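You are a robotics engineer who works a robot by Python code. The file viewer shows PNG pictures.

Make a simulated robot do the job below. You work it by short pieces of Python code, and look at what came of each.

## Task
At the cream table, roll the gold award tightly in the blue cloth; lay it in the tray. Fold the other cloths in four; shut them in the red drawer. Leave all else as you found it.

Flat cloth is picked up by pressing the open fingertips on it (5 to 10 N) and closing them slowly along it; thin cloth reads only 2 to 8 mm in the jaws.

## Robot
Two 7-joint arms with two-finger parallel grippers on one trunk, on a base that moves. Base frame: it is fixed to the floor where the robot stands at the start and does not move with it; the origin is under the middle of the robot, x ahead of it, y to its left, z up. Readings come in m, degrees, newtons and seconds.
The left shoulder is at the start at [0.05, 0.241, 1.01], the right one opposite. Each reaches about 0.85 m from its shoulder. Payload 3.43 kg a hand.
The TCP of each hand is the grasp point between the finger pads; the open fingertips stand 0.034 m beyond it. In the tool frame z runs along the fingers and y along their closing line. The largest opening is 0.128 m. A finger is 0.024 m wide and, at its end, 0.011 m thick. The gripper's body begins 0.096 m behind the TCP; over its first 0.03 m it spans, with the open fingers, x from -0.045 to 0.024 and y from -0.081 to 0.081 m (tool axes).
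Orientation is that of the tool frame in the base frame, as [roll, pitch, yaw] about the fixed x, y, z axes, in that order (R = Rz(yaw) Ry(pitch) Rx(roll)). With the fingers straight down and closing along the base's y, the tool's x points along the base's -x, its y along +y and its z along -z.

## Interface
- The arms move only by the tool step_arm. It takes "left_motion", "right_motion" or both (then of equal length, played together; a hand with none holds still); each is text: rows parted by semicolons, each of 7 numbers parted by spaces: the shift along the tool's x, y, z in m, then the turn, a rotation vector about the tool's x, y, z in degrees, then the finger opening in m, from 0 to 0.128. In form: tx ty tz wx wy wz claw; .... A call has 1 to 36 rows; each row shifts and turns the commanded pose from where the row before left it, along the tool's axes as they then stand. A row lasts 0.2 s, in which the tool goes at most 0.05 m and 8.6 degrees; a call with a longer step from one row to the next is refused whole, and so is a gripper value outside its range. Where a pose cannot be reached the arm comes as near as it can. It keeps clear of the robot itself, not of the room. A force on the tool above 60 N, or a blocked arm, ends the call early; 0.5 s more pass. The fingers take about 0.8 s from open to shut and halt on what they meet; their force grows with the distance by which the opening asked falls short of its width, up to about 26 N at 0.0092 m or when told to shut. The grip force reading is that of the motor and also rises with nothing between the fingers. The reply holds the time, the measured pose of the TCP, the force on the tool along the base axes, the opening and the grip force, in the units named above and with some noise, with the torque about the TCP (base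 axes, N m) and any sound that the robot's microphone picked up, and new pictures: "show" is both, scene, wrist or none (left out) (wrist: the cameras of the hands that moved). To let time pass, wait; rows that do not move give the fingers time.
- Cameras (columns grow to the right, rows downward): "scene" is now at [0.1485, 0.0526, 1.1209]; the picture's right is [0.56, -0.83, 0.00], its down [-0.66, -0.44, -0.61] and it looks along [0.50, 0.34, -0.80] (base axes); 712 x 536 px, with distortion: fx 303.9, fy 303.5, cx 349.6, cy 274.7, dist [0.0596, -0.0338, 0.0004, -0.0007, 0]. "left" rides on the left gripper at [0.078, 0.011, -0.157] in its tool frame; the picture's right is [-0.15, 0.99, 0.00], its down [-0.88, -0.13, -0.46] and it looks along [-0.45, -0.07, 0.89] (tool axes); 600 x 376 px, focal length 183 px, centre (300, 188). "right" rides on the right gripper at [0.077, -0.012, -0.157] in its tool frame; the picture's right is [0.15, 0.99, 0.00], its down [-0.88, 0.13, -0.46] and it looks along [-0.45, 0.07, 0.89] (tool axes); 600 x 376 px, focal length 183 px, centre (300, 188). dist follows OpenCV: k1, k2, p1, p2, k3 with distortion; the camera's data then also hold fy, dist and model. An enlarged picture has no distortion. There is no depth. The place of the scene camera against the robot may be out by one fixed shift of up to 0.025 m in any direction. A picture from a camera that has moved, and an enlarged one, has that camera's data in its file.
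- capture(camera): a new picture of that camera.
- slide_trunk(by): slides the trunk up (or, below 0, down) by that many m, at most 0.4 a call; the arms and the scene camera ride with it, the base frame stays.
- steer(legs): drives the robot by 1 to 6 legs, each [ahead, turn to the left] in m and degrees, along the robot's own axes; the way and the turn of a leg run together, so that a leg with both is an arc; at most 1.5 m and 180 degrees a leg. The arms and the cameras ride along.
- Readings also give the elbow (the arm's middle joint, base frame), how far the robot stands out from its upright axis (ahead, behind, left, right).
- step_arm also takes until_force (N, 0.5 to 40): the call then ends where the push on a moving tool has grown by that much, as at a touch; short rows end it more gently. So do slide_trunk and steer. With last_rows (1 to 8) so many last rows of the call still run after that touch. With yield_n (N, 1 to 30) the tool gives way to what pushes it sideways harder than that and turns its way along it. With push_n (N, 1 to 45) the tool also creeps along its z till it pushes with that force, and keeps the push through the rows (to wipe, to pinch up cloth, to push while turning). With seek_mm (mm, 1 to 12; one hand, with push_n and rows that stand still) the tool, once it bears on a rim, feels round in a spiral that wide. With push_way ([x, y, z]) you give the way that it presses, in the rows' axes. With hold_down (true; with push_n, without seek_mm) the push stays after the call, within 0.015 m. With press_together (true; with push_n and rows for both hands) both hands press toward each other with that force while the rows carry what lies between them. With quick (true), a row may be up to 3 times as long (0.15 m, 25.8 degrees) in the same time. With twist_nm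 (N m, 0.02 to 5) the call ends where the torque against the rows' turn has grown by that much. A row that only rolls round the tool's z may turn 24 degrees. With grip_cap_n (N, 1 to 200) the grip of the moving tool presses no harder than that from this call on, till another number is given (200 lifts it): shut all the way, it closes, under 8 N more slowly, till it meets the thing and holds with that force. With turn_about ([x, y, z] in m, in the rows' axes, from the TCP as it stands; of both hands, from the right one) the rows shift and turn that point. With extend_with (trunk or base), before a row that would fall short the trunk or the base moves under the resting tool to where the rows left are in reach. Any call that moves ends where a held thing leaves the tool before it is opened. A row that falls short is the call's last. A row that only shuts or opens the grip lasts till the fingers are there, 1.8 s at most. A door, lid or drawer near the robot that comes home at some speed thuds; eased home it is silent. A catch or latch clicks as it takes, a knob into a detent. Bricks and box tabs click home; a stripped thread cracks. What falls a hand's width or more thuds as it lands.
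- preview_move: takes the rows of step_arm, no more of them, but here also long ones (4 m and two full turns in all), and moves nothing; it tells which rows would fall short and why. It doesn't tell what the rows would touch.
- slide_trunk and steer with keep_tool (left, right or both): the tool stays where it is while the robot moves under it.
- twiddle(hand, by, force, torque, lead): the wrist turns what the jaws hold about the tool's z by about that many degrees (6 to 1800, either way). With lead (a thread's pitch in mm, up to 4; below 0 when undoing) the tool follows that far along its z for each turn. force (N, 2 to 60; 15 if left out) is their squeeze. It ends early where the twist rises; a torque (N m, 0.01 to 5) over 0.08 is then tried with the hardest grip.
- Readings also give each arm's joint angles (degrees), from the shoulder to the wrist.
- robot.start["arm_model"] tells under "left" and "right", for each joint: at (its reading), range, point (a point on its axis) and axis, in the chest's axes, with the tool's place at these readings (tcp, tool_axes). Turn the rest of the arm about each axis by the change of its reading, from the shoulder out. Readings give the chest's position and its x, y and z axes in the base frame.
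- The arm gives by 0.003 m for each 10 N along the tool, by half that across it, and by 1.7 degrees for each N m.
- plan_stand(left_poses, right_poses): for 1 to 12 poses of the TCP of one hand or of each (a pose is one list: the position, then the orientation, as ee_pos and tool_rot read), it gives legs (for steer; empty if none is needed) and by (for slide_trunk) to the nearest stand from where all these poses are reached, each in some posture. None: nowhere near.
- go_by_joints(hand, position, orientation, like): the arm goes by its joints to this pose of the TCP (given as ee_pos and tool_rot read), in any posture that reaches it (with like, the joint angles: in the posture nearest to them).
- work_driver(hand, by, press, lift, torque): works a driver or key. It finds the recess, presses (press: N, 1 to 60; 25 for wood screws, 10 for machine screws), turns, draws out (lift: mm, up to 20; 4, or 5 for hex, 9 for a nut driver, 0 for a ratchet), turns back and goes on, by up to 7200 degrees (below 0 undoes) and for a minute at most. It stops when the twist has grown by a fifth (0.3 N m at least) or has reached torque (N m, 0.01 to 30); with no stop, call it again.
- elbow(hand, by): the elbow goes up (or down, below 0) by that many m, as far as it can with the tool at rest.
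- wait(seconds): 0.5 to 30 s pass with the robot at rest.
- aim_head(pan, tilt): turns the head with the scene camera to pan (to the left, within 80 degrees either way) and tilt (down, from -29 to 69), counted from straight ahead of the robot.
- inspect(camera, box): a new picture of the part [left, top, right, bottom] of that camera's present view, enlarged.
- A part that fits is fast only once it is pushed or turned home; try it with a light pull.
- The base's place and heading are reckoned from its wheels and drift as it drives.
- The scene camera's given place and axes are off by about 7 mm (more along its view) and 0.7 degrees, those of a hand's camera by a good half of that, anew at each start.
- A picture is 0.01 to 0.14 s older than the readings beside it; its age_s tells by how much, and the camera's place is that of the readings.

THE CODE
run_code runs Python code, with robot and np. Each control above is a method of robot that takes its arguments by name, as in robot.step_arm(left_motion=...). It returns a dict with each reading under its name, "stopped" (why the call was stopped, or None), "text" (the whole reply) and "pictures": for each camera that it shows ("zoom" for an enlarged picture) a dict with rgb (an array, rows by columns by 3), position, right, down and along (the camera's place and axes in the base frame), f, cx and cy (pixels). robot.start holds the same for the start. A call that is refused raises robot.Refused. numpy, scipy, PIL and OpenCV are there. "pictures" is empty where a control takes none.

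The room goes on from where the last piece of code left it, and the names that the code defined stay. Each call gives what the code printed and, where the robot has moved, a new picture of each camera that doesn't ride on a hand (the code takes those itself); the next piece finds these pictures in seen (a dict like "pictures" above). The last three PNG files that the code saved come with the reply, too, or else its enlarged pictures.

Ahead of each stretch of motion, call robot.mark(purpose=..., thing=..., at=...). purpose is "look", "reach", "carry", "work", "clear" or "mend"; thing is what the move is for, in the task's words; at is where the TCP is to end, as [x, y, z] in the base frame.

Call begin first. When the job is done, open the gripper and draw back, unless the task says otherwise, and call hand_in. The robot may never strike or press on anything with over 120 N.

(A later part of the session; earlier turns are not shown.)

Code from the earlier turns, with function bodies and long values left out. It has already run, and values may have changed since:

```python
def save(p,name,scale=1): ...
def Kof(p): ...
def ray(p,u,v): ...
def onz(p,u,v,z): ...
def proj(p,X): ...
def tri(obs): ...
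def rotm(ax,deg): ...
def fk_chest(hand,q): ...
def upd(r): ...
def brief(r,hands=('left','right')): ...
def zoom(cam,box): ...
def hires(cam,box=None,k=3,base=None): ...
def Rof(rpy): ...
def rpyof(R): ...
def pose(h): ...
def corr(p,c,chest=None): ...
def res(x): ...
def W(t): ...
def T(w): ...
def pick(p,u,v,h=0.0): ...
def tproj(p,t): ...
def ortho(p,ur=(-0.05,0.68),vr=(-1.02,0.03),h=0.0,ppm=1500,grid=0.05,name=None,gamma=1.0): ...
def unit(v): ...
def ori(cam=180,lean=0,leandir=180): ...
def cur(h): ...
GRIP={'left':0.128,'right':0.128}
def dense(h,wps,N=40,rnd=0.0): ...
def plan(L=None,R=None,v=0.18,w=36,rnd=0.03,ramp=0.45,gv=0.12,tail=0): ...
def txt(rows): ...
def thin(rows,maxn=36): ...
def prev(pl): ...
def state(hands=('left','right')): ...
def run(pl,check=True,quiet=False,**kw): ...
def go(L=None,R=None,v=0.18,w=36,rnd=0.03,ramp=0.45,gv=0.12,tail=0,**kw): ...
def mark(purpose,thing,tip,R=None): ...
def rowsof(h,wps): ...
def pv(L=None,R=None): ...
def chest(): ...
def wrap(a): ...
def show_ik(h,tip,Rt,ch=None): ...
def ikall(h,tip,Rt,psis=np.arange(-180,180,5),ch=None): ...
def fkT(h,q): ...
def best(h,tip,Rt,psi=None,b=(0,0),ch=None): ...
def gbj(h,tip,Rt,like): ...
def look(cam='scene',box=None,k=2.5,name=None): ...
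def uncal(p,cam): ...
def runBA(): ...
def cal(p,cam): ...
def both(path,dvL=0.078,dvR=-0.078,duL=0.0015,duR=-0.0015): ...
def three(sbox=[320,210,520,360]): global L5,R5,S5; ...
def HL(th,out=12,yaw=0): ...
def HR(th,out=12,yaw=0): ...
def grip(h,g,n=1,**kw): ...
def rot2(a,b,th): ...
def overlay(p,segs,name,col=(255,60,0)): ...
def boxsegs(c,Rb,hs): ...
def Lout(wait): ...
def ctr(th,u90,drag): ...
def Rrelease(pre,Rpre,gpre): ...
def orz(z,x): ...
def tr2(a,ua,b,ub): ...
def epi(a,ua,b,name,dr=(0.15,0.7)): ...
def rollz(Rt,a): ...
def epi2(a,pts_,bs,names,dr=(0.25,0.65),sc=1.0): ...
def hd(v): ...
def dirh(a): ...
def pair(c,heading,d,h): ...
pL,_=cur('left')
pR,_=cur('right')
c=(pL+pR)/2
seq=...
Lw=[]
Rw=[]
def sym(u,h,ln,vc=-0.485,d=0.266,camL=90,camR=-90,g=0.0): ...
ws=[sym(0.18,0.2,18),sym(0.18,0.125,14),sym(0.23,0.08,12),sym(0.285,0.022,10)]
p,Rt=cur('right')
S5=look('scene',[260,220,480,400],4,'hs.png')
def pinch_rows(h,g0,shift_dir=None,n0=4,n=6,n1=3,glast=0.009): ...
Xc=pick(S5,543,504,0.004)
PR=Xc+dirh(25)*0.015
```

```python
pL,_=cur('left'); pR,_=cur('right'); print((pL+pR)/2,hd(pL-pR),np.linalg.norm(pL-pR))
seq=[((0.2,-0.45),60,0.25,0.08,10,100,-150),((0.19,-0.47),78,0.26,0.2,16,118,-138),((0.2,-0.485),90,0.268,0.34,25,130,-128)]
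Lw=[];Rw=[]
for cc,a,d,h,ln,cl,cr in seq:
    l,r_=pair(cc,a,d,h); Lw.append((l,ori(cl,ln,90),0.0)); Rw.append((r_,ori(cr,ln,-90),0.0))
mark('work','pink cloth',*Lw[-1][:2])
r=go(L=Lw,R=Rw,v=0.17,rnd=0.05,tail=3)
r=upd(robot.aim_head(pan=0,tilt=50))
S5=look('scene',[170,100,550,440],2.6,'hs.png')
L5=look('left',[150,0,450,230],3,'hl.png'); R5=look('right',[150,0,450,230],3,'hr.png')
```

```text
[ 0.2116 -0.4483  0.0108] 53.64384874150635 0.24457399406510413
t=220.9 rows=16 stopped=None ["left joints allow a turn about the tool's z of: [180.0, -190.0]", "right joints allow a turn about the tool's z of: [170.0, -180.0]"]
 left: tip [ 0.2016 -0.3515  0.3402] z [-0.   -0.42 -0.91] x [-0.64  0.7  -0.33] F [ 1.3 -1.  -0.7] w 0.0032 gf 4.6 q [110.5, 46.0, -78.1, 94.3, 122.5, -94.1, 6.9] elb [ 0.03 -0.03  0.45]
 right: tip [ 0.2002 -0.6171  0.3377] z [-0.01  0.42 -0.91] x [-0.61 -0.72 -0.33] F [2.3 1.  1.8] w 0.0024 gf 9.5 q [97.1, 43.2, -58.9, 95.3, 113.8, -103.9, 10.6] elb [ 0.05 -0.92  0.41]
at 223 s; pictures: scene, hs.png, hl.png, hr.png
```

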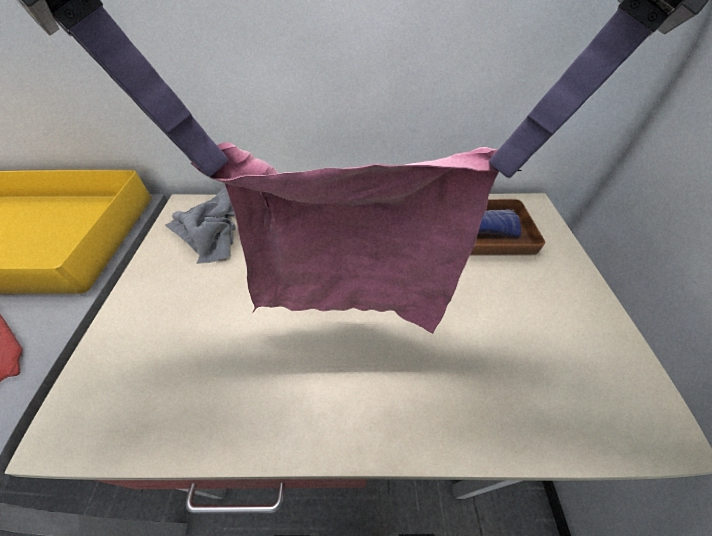

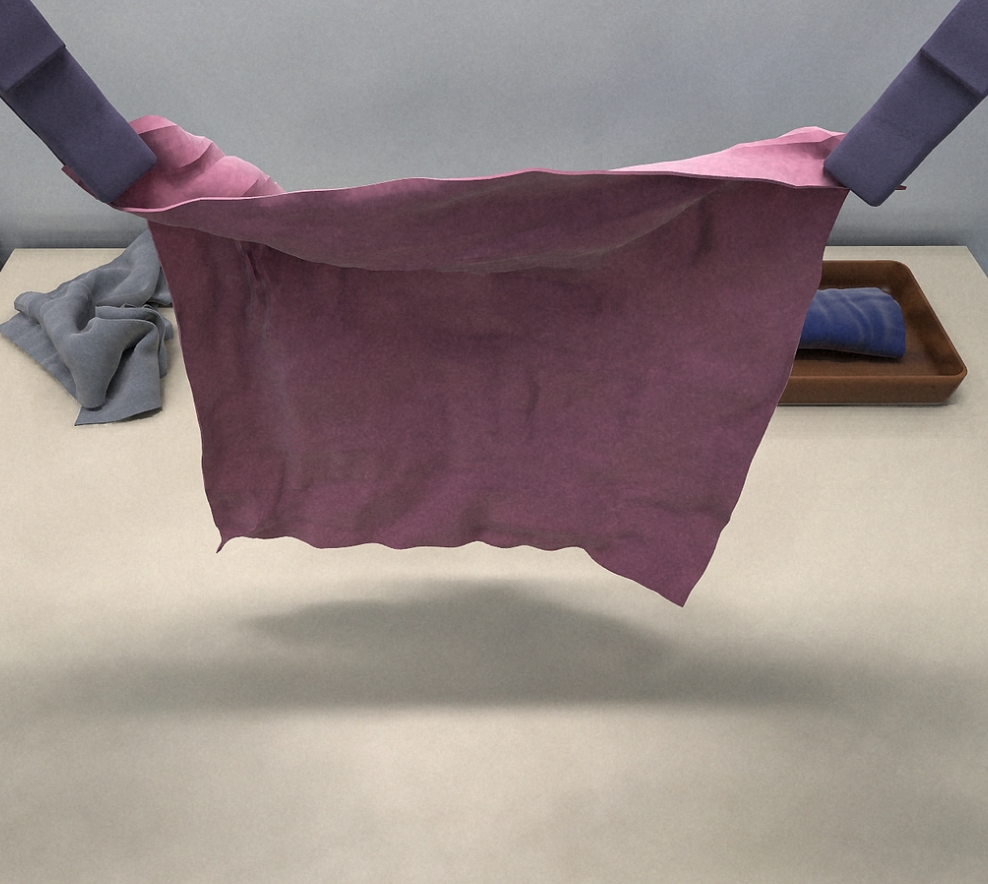

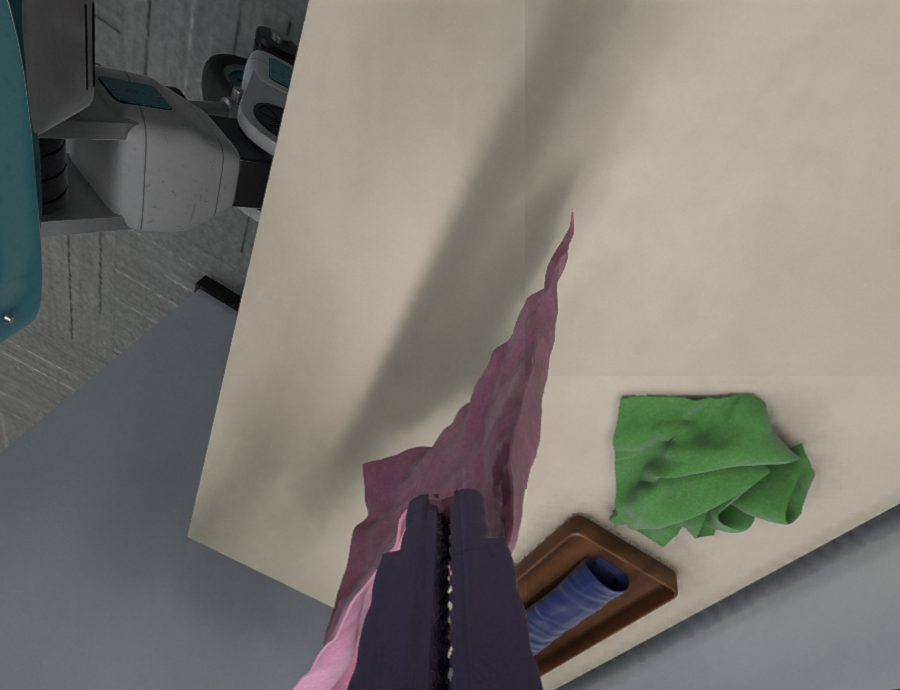

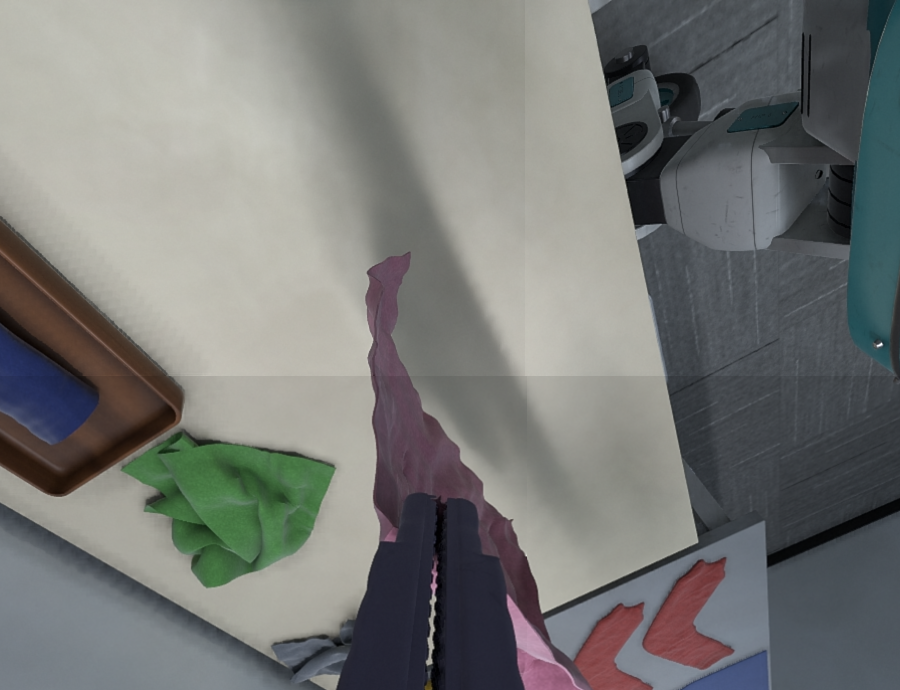

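```python
bl=tr2(S5,(219,552),L5,(573,212)); br=tr2(S5,(683,606),R5,(410,252)); print(bl,br,tr2(S5,(683,606),L5,(363,463)),np.linalg.norm(bl[0]-br[0]))
state()
```

```text
(array([ 0.2095, -0.3201,  0.077 ]), 0.0005) (array([ 0.1719, -0.6053,  0.0749]), 0.0005) (array([ 0.1725, -0.605 ,  0.0736]), 0.0007) 0.2876755290253239
 left: tip [ 0.2016 -0.3514  0.3399] z [-0.   -0.42 -0.91] x [-0.64  0.7  -0.33] F [ 1.3 -0.8 -0.8] w 0.0032 gf 5.0 q [110.5, 46.0, -78.1, 94.3, 122.5, -94.1, 6.9] elb [ 0.03 -0.03  0.45]
 right: tip [ 0.2001 -0.6171  0.3375] z [-0.01  0.41 -0.91] x [-0.61 -0.72 -0.32] F [2.4 1.  2. ] w 0.0024 gf 8.8 q [97.1, 43.2, -58.9, 95.3, 113.8, -103.9, 10.6] elb [ 0.05 -0.92  0.41]
at 223 s; pictures: none, as the robot has not moved
```

```python
def sym2(u,h,ln,vc,d=0.272,cl=130,cr=-128,lnu=0):
    Ru=rotm([0,-1,0],lnu)
    return ([u,vc+d/2,h],Ru@ori(cl,ln,90),0.0),([u,vc-d/2,h],Ru@ori(cr,ln,-90),0.0)
VP=-0.70
ws=[sym2(0.12,0.32,24,-0.64),sym2(0.08,0.295,22,VP),sym2(0.085,0.255,20,VP),sym2(0.15,0.2,18,VP),sym2(0.215,0.135,15,VP)]
pl=plan(L=[w[0] for w in ws],R=[w[1] for w in ws],v=[0.15,0.1,0.06,0.1,0.1],rnd=0.02,tail=1); print(prev(pl))
for w in ws: print(best('right',*w[1][:2]))
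```

```text
every row is in reach
{'psi': 85, 'b': (0, 0), 'q': array([ 153.5558,   73.9932, -125.5432,  106.7179,  133.1606,  -96.8472,  -15.0373]), 'm': np.float64(16.444192242113218), 'elbow': array([-0.1255, -1.0178,  0.4539])}
{'psi': 70, 'b': (0, 0), 'q': array([ 142.6536,   87.9748, -109.0407,  110.2988,  125.4853, -109.1676,  -16.6764]), 'm': np.float64(5.832355597439502), 'elbow': array([-0.1575, -1.0337,  0.3883])}
{'psi': 70, 'b': (0, 0), 'q': array([  26.0163,   87.1164,    3.6931,  114.3024,  119.0948, -107.4843,  -16.8312]), 'm': np.float64(7.515718591124198), 'elbow': array([-0.1566, -1.0342,  0.3644])}
{'psi': 85, 'b': (0, 0), 'q': array([ 119.2854,   81.8469, -105.7994,  106.8526,  113.9844,  -93.318 ,  -24.2832]), 'm': np.float64(21.681969224841183), 'elbow': array([-0.1232, -1.0285,  0.3946])}
{'psi': 95, 'b': (0, 0), 'q': array([ 109.0514,   71.0281, -108.8768,   95.9639,  109.7474,  -82.5249,  -28.8275]), 'm': np.float64(32.475101103552404), 'elbow': array([-0.0667, -1.0109,  0.4011])}
at 223 s; pictures: scene
```

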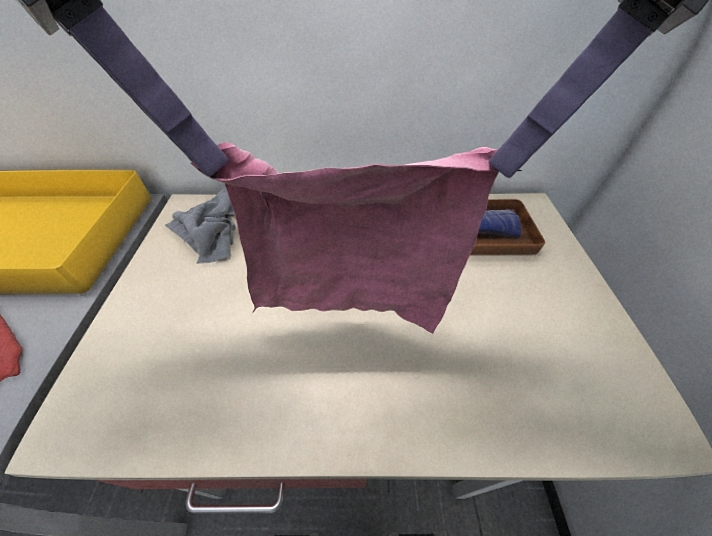

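```python
VP=-0.665
ws=[sym2(0.135,0.32,22,-0.62),sym2(0.105,0.295,19,VP),sym2(0.11,0.255,16,VP),sym2(0.175,0.2,14,VP),sym2(0.245,0.135,12,VP)]
mark('work','pink cloth',*ws[-1][1][:2])
r=go(L=[w[0] for w in ws],R=[w[1] for w in ws],v=[0.14,0.08,0.05,0.1,0.1],rnd=0.02,tail=1)
S5=look('scene',[330,190,640,460],3.2,'hs.png')
L5=look('left',[150,0,450,230],3,'hl.png'); R5=look('right',[150,0,450,230],3,'hr.png')
```

```text
t=228.2 rows=25 stopped=None ["left joints allow a turn about the tool's z of: [190.0, -160.0]", "right joints allow a turn about the tool's z of: [190.0, -150.0]"]
 left: tip [ 0.2446 -0.5284  0.1343] z [-0.   -0.21 -0.98] x [-0.64  0.75 -0.16] F [-0.3 -2.4  1.5] w 0.0032 gf 4.6 q [98.5, 11.1, -96.5, 81.0, 103.7, -75.5, 18.1] elb [ 0.12 -0.2   0.41]
 right: tip [ 0.2451 -0.8004  0.1343] z [-0.    0.21 -0.98] x [-0.61 -0.77 -0.17] F [-1.1 -0.2  0.3] w 0.0024 gf 9.2 q [74.9, 61.1, -64.4, 92.9, 94.0, -96.4, -20.6] elb [-0.02 -0.99  0.34]
at 228 s; pictures: scene, hs.png, hl.png, hr.png
```

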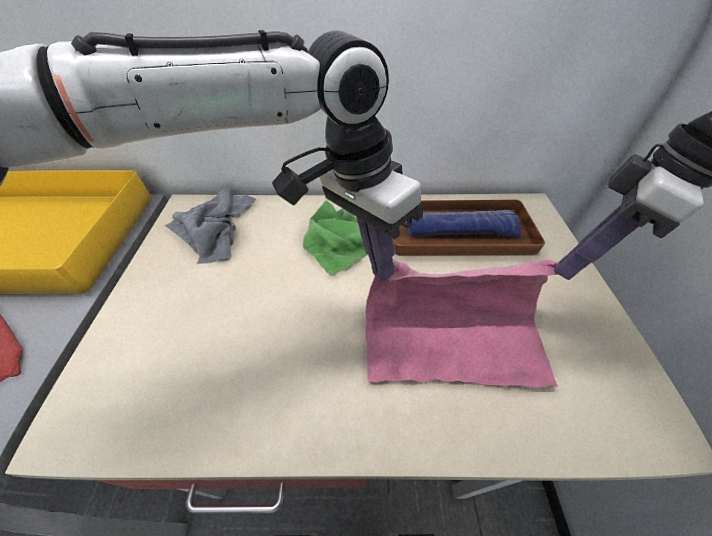

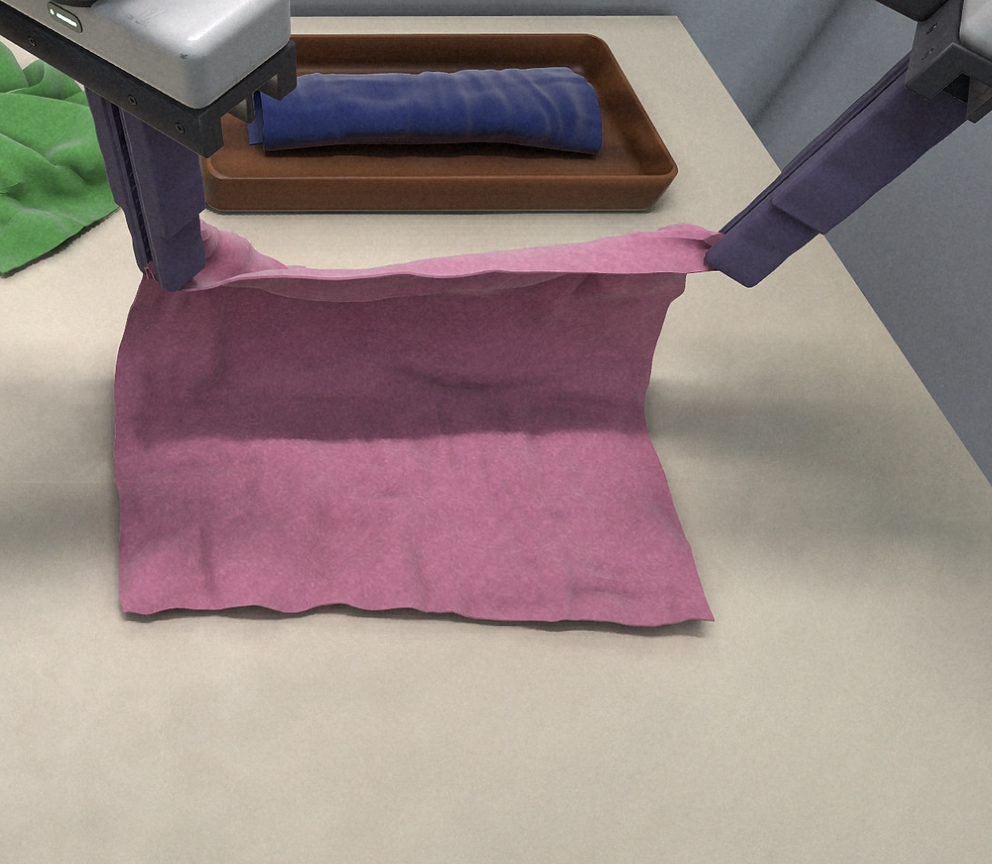

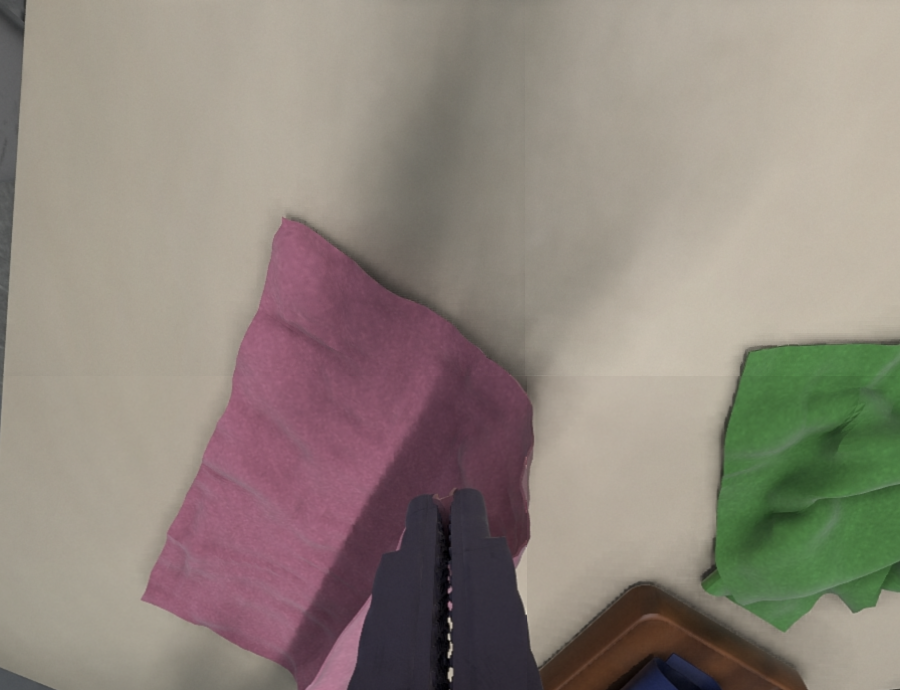

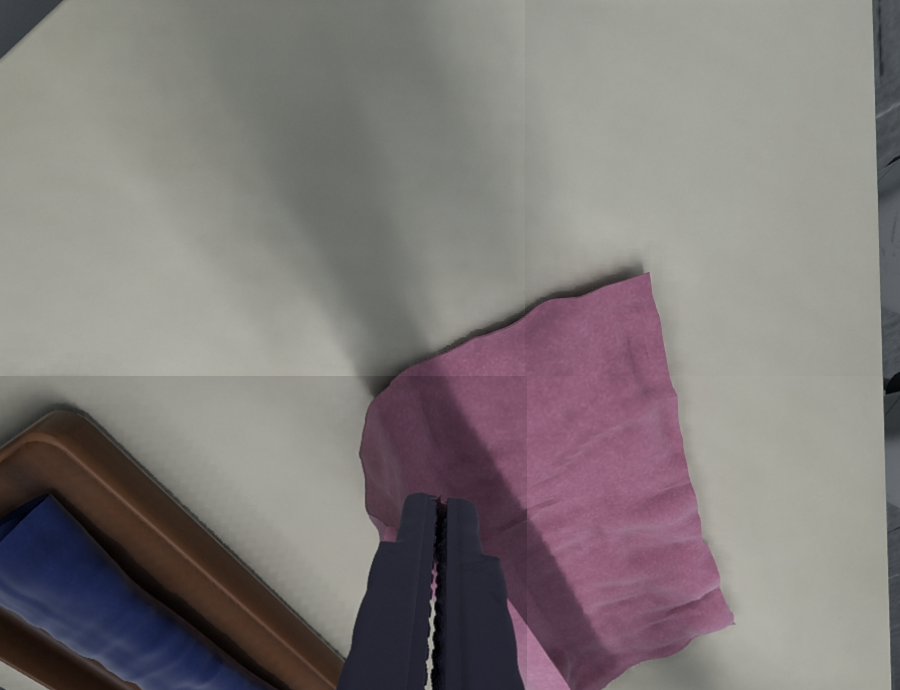

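```python
cl=tr2(S5,(122,612),L5,(284,217)); cr=tr2(S5,(715,621),R5,(650,272)); print(cl,cr,np.linalg.norm(cl[0]-cr[0]))
print('side L',pick(S5,115,470,0.005),'side R',pick(S5,655,460,0.005))
Z=look('scene',[355,245,425,305],6,'z1.png'); Z2=look('scene',[515,240,595,305],6,'z2.png')
```

```text
(array([ 0.1233, -0.5056,  0.0056]), 0.0002) (array([ 0.115 , -0.7991,  0.0145]), 0.0002) 0.2937521914811871
side L [ 0.2041 -0.505   0.005 ] side R [ 0.2096 -0.8103  0.005 ]
at 228 s; pictures: z1.png, z2.png
```

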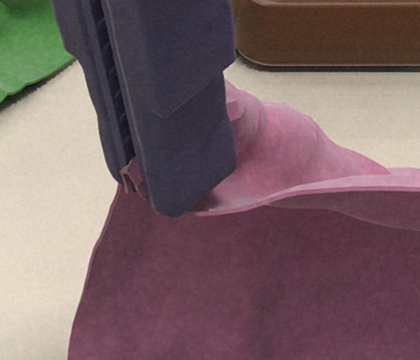

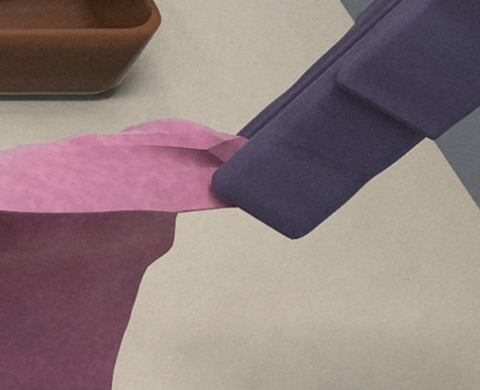

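```python
tL=np.array([0.135,-0.526,0.013]); tR=np.array([0.126,-0.796,0.015])
Lw=[([0.195,-0.527,0.10],ori(140,10,90),0),(tL+[0.014,0,0.035],ori(155,6,90),0),(tL,ori(165,4,90),0)]
Rw=[([0.19,-0.798,0.10],ori(-130,10,-90),0),(tR+[0.014,0,0.035],ori(-133,6,-90),0),(tR,ori(-135,4,-90),0)]
mark('work','pink cloth',tR)
r=go(L=Lw,R=Rw,v=[0.1,0.1,0.05],rnd=0.02,tail=1)
S5=look('scene',[330,250,620,440],3.2,'hs.png')
L5=look('left',[200,100,400,240],4,'hl.png'); R5=look('right',[200,100,400,240],4,'hr.png')
```

```text
t=231.3 rows=14 stopped=None ["left joints allow a turn about the tool's z of: [240.0, -100.0]", "right joints allow a turn about the tool's z of: [170.0, -170.0]"]
 left: tip [ 0.1344 -0.5267  0.013 ] z [-0.   -0.07 -1.  ] x [-0.97  0.25 -0.02] F [ 0.7 -0.6  1.2] w 0.0028 gf 5.0 q [94.9, 6.0, -110.8, 99.4, 91.6, -65.1, 77.0] elb [ 0.12 -0.23  0.39]
 right: tip [ 0.1267 -0.7957  0.0145] z [ 0.    0.07 -1.  ] x [-0.71 -0.7  -0.05] F [0.8 0.9 2.5] w 0.0024 gf 8.6 q [60.8, 74.8, -74.6, 121.7, 79.4, -80.0, 2.0] elb [-0.09 -1.02  0.33]
at 231 s; pictures: scene, hs.png, hl.png, hr.png
```

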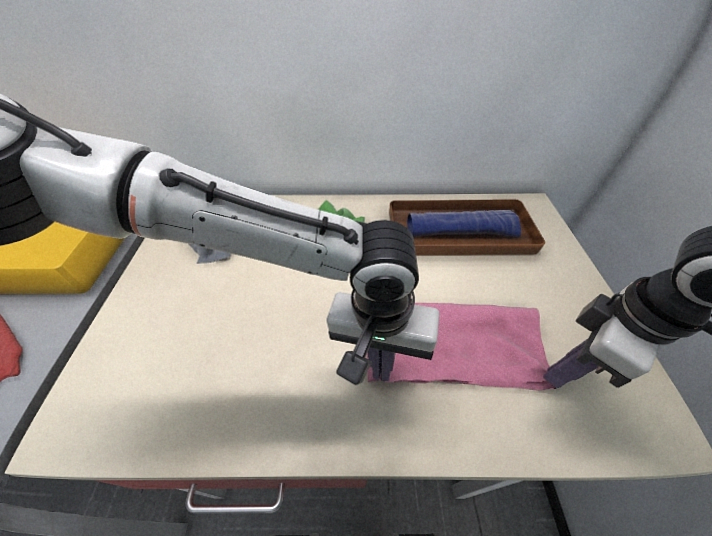

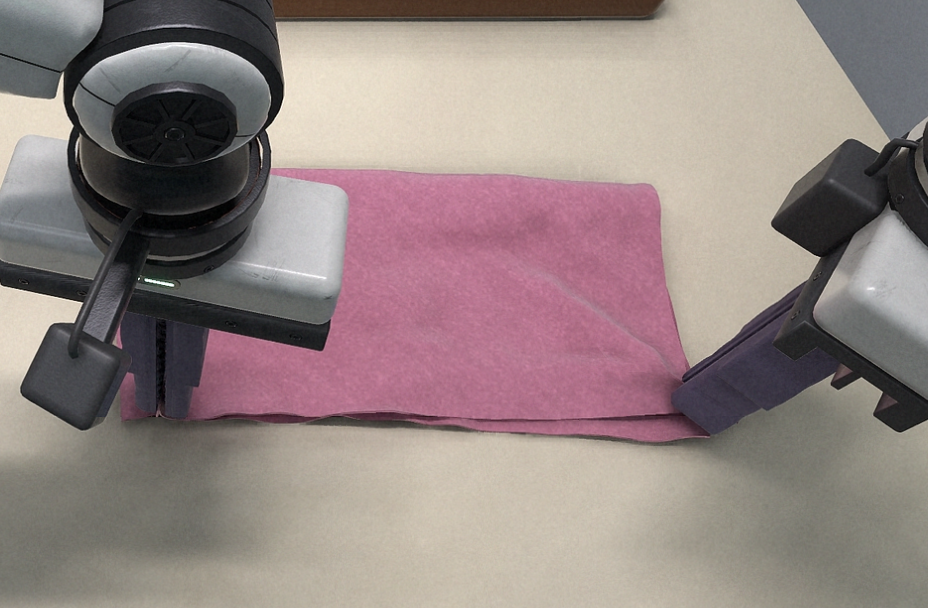

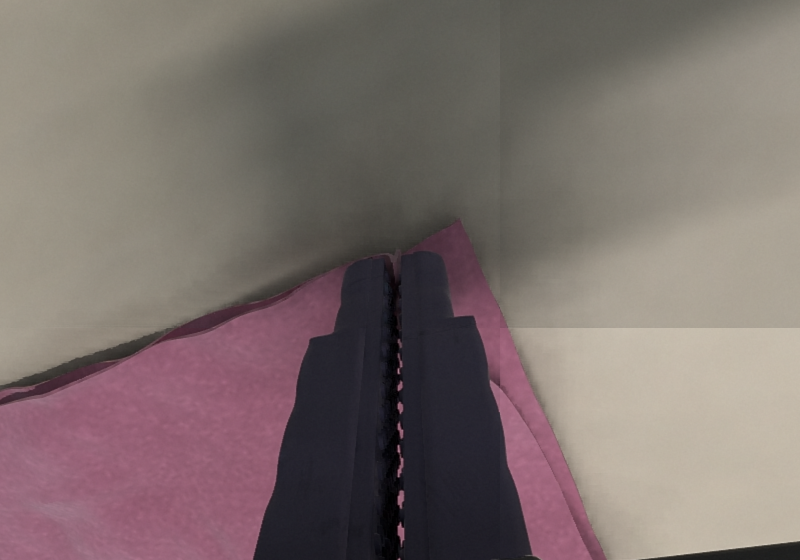

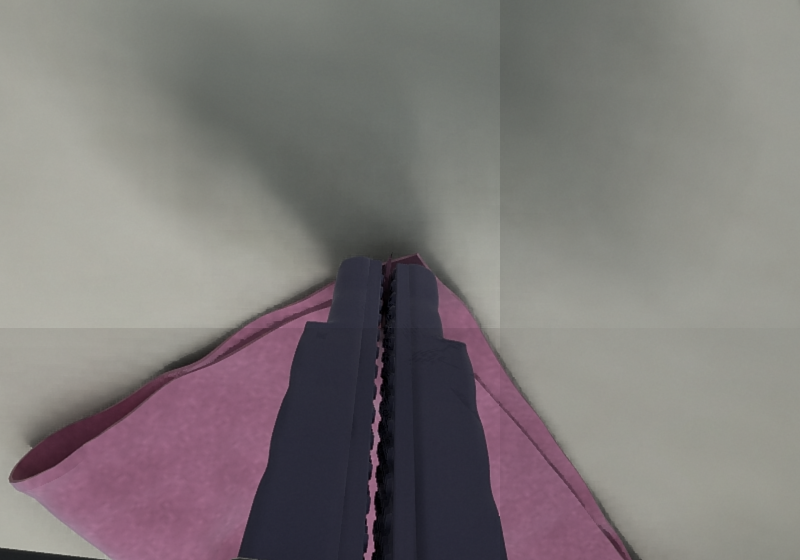

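```python
pL,RL_=cur('left'); pR,RR_=cur('right'); GRIP['left']=GRIP['right']=0.003
mark('clear','pink cloth',pR+[0,0,0.06])
Lw=[(pL+[-0.002,0.010,0.001],None,0.026),(pL+[-0.008,0.016,0.04],None,0.04),([0.11,-0.55,0.085],ori(180,8,160),0.046)]
Rw=[(pR+[-0.003,-0.001,0.0],None,0.024),(pR+[-0.008,-0.008,0.04],None,0.04),([0.2,-0.80,0.085],ori(-80,6,-60),0.046)]
r=go(L=Lw,R=Rw,v=[0.03,0.1,0.15],gv=0.05,rnd=0.008,w=40)
S5=look('scene',[330,270,620,420],3.5,'hs.png')
ortho(S5,ur=(0.08,0.32),vr=(-0.85,-0.45),h=0.008,ppm=2500,grid=0.02,name='o1.png');
L5=look('left',[170,60,450,260],3.5,'hl.png')
```

```text
t=234.8 rows=14 stopped=None ["left joints allow a turn about the tool's z of: [270.0, -70.0]", "right joints allow a turn about the tool's z of: [230.0, -110.0]"]
 left: tip [ 0.11   -0.55    0.0852] z [ 0.13 -0.05 -0.99] x [-0.99  0.   -0.13] F [ 2.1 -0.7 -1.1] w 0.0469 gf 0.2 q [105.1, 1.0, -105.5, 107.2, 92.2, -70.6, 104.4] elb [ 0.11 -0.25  0.44]
 right: tip [ 0.2004 -0.7999  0.0856] z [-0.05  0.09 -0.99] x [ 0.17 -0.98 -0.1 ] F [ 0.2 -0.6 -1.3] w 0.0444 gf 0.0 q [72.2, 63.7, -70.2, 103.2, 89.2, -94.6, -61.2] elb [-0.03 -0.99  0.33]
at 235 s; pictures: scene, hs.png, o1.png, hl.png
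```

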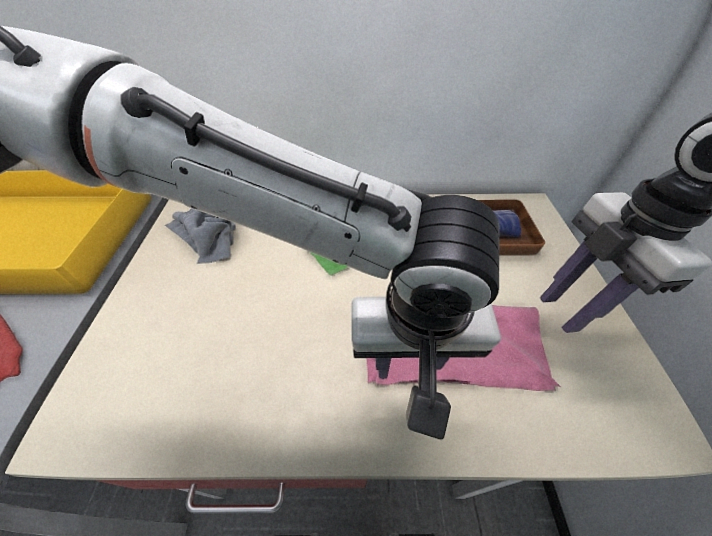

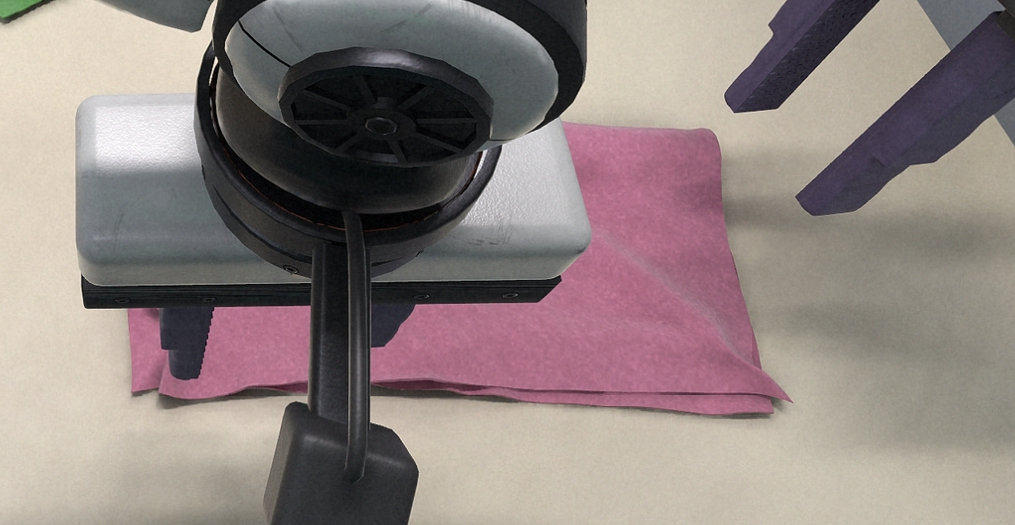

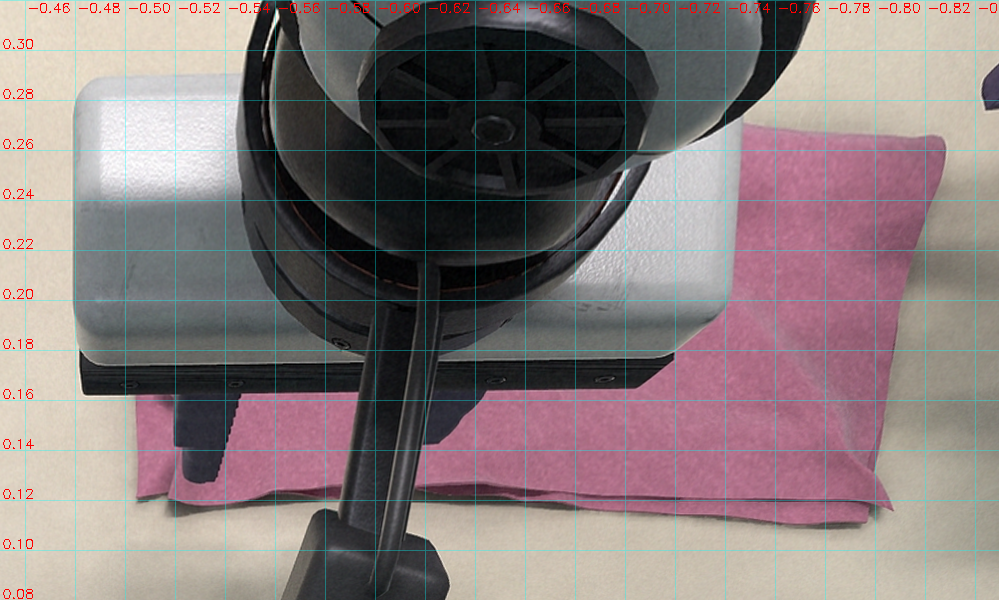

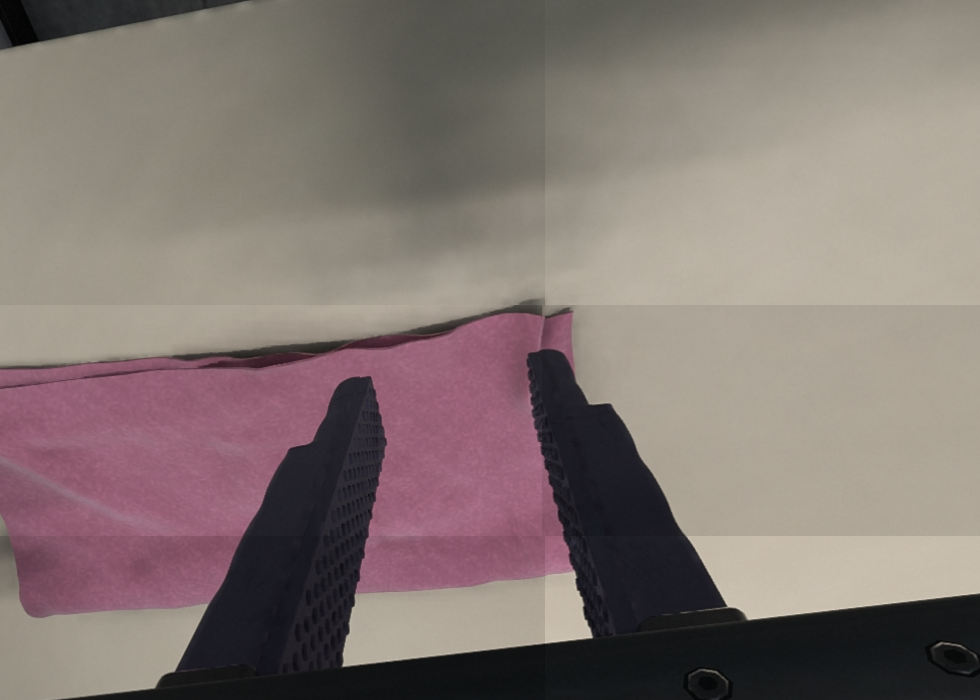

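```python
PL=np.array([0.138,-0.6525,0]); PR=np.array([0.251,-0.661,0]); a=hd(PR-PL); print(a)
RLn=ori(180+a,6,180); RRf=ori(a,6,0)
Lw=[(PL+[-0.01,0.01,0.05],RLn,0.044),(PL+[0,0,0.009],RLn)]
Rw=[(PR+[0.012,-0.015,0.05],RRf,0.044),(PR+[0,0,0.009],RRf)]
pl=plan(L=Lw,R=Rw,v=[0.15,0.06],w=40,rnd=0.015); print(prev(pl))
mark('reach','pink cloth',PL)
r=run(pl)
mark('work','pink cloth',PL)
r=run({h:pinch_rows(h,0.044,n0=5,n=8) for h in('left','right')},push_n=8); GRIP['left']=GRIP['right']=0.0
L5=look('left',[200,100,400,240],4.5,'hl.png'); R5=look('right',[200,100,400,240],4.5,'hr.png')
```

```text
-4.301758274059119
every row is in reach
t=238.9 rows=16 stopped=None ["left joints allow a turn about the tool's z of: [0.0, -20.0]", "right joints allow a turn about the tool's z of: [300.0, -40.0]"]
 left: tip [ 0.1378 -0.6518  0.0121] z [ 0.11 -0.   -0.99] x [-0.99  0.07 -0.11] F [ 0.1 -0.2  1. ] w 0.0437 gf 0.2 q [78.6, -17.4, -95.5, 73.7, 74.0, -85.1, 88.2] elb [ 0.1  -0.35  0.31]
 right: tip [ 0.25   -0.6604  0.0091] z [-0.11 -0.   -0.99] x [ 0.99 -0.07 -0.11] F [0.6 0.4 0.4] w 0.0444 gf 0.1 q [71.6, 34.0, -79.3, 85.5, 79.5, -92.9, -125.2] elb [ 0.07 -0.88  0.29]
t=258.3 rows=16 stopped=None ["left joints allow a turn about the tool's z of: [90.0, -80.0]", "right joints allow a turn about the tool's z of: [310.0, -40.0]"]
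 left: tip [ 0.1389 -0.6521  0.0027] z [ 0.11  0.   -0.99] x [-0.99  0.07 -0.11] F [ 1.4 -0.   7.4] w 0.0046 gf 25.8 q [77.4, -17.8, -96.1, 72.4, 73.0, -84.6, 87.6] elb [ 0.1  -0.35  0.3 ]
 right: tip [ 0.2497 -0.6596  0.0009] z [-0.1   0.01 -1.  ] x [ 0.99 -0.07 -0.1 ] F [1.5 1.1 8.9] w 0.0059 gf 3.0 q [70.5, 34.1, -79.3, 85.5, 78.7, -91.6, -125.4] elb [ 0.07 -0.88  0.28]
at 258 s; pictures: scene, hl.png, hr.png
```

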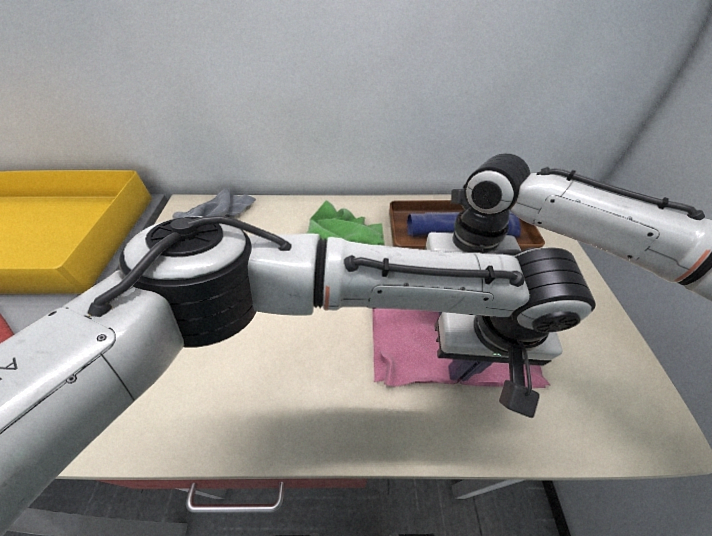

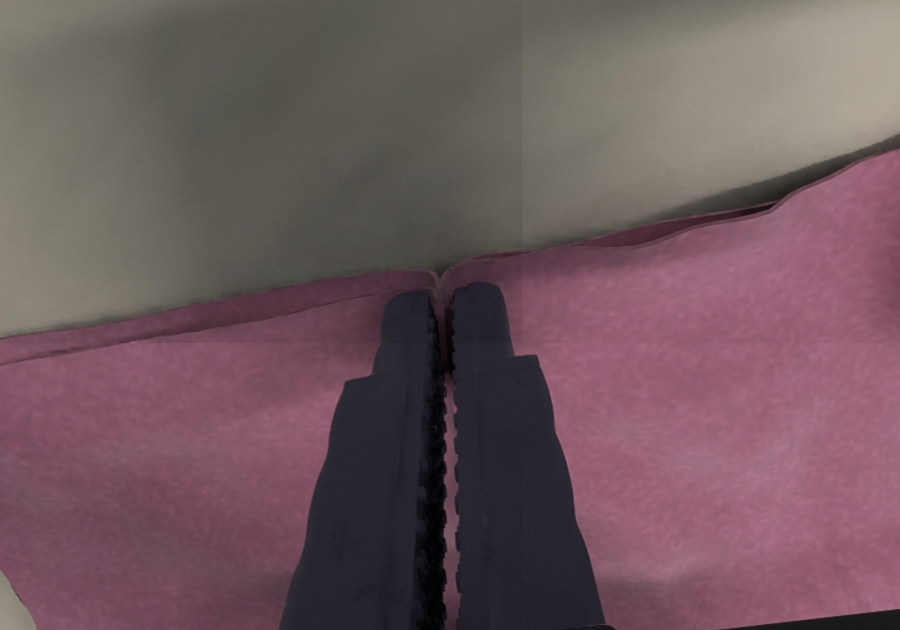

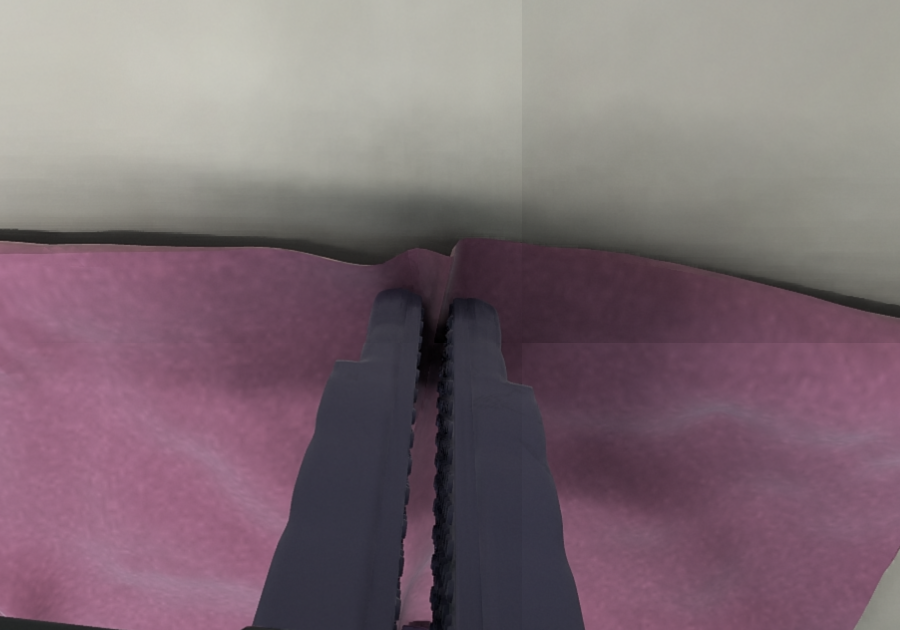

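```python
pL,_=cur('left'); pR,_=cur('right'); D2=np.linalg.norm((pL-pR)[:2]); a0=hd(pL-pR); c=(pL+pR)/2; print(c,a0,D2)
def pr2(cc,a,h,lnL,lnR,d=None,tilt=0):
    l,r_=pair(cc,a,D2 if d is None else d,h); Rt=rotm(dirh(a),-tilt)
    return (l,Rt@ori(a,lnL,a),0.0),(r_,Rt@ori(a+180,lnR,a+180),0.0)
ws=[pr2(c[:2],a0,0.09,6,6),pr2((0.205,-0.67),155,0.165,9,6),pr2((0.235,-0.72),115,0.175,15,4),pr2((0.245,-0.745),90,0.165,18,3)]
ws2=[pr2((0.24,-0.745),90,0.125,18,3),pr2((0.175,-0.745),90,0.08,17,3,tilt=10),pr2((0.11,-0.745),90,0.02,15,3,tilt=20)]
pl=plan(L=[w[0] for w in ws+ws2],R=[w[1] for w in ws+ws2],v=0.12,rnd=0.03); print(prev(pl))
mark('work','pink cloth',*ws[-1][1][:2])
r=go(L=[w[0] for w in ws],R=[w[1] for w in ws],v=0.12,w=32,rnd=0.03,tail=3)
S5=look('scene',[420,180,680,400],3.5,'hs.png')
L5=look('left',[170,20,430,240],3.5,'hl.png'); R5=look('right',[170,20,430,240],3.5,'hr.png')
```

```text
[ 0.1943 -0.6558  0.0018] 176.1003118516839 0.11106078007982738
every row is in reach
t=263.0 rows=23 stopped=None ["left joints allow a turn about the tool's z of: [140.0, -190.0]", "right joints allow a turn about the tool's z of: [220.0, -120.0]"]
 left: tip [ 0.2456 -0.6894  0.1608] z [-0.   -0.31 -0.95] x [ 0.    0.95 -0.31] F [ 0.7 -1.1  0.5] w 0.0042 gf 26.1 q [89.1, -15.9, -76.8, 51.3, 88.1, -83.6, -24.0] elb [ 0.11 -0.34  0.37]
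 right: tip [ 0.2448 -0.801   0.161 ] z [-0.01  0.05 -1.  ] x [ 0.   -1.   -0.05] F [-1.2 -0.2 -0.4] w 0.0038 gf 26.0 q [85.4, 57.3, -72.6, 94.6, 90.9, -102.4, -52.4] elb [ 0.   -0.97  0.36]
at 264 s; pictures: scene, hs.png, hl.png, hr.png
```

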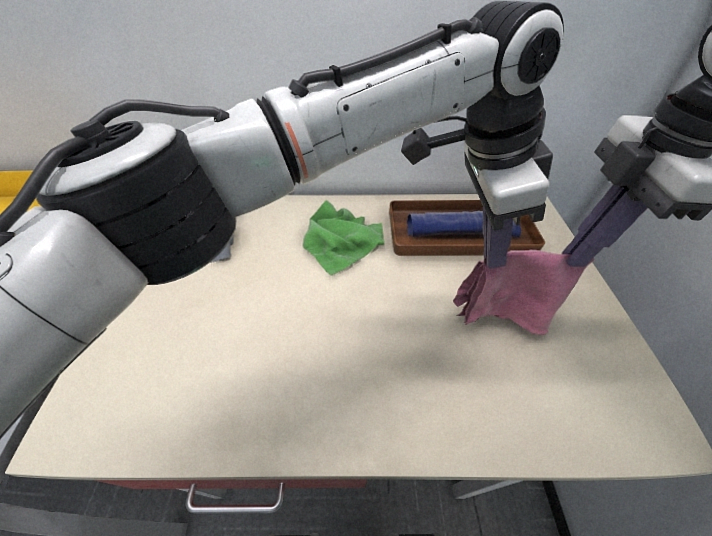

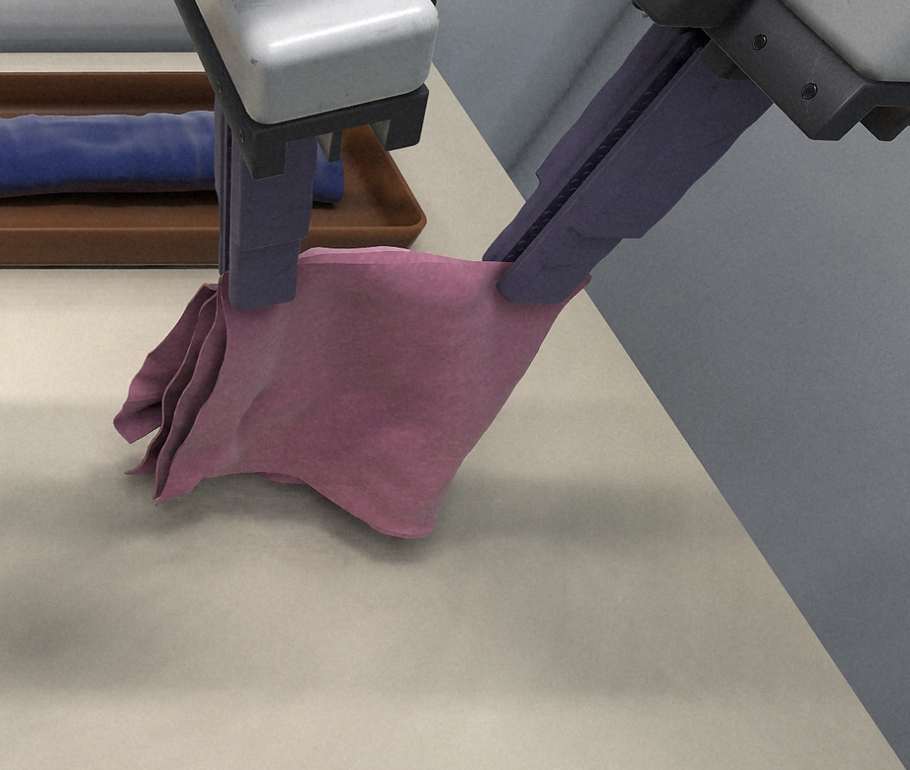

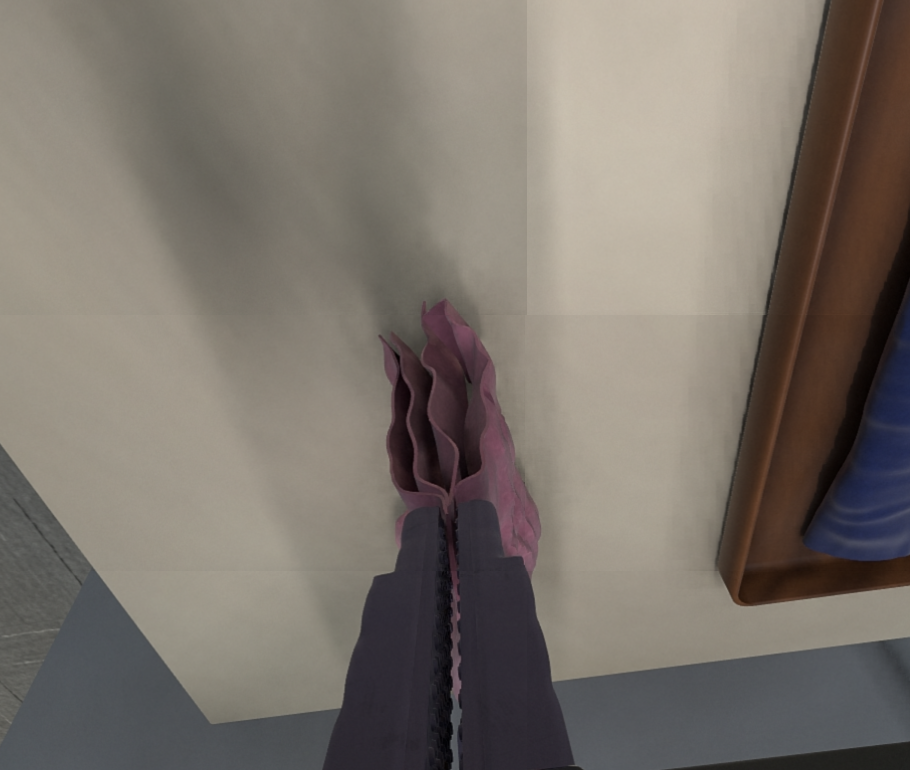

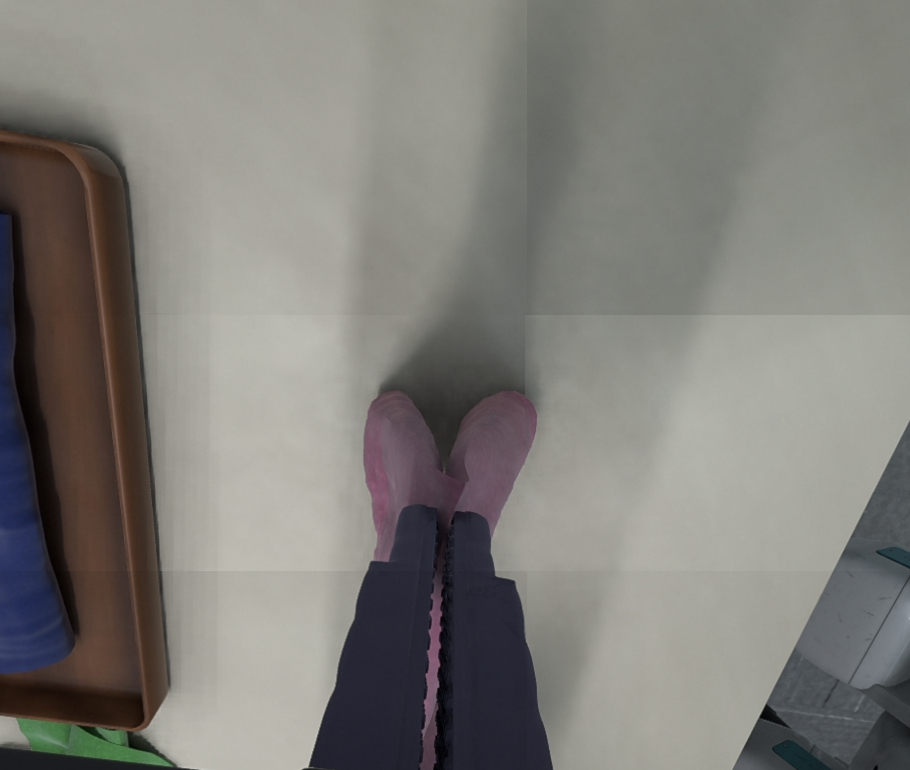

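```python
ws2=[pr2((0.275,-0.745),90,0.155,18,3,tilt=18),pr2((0.205,-0.745),90,0.117,17,3,tilt=25),pr2((0.145,-0.745),90,0.07,16,3,tilt=25),pr2((0.108,-0.745),90,0.024,15,3,tilt=25)]
pl=plan(L=[w[0] for w in ws2],R=[w[1] for w in ws2],v=[0.08,0.1,0.1,0.08],rnd=0.02,tail=1); print(prev(pl))
mark('work','pink cloth',*ws2[-1][1][:2])
r=run(pl)
L5=look('left',[170,60,450,260],3.5,'hl.png'); R5=look('right',[150,60,430,260],3.5,'hr.png')
```

```text
right hand would fall short: row 16 (row 16: joint 4 at its end (1 is at the shoulder); short by 0.01 m and 0.0 degrees; the last pose is in reach with the trunk moved by 0.05 m; with extend_with the robot looks for a place from which the rows are in reach)
PREVIEW: right hand would fall short: row 16 (row 16: joint 4 at its end (1 is at the shoulder); short by 0.01 m and 0.0 degrees; the last pose is in reach with the trunk moved by 0.05 m; with extend_with the robot looks for a place from which the rows are in reach)
Traceback (most recent call last):
  File "code73", line 5, in <module>
    r=run(pl)
  File "code13", line 67, in run
    if not t.startswith('every row is in reach'): print('PREVIEW:',t); raise RuntimeError('not run')
                                                                       ^^^^^^^^^^^^^^^^^^^^^^^^^^^^^
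RuntimeError: not run
at 264 s; pictures: scene
```

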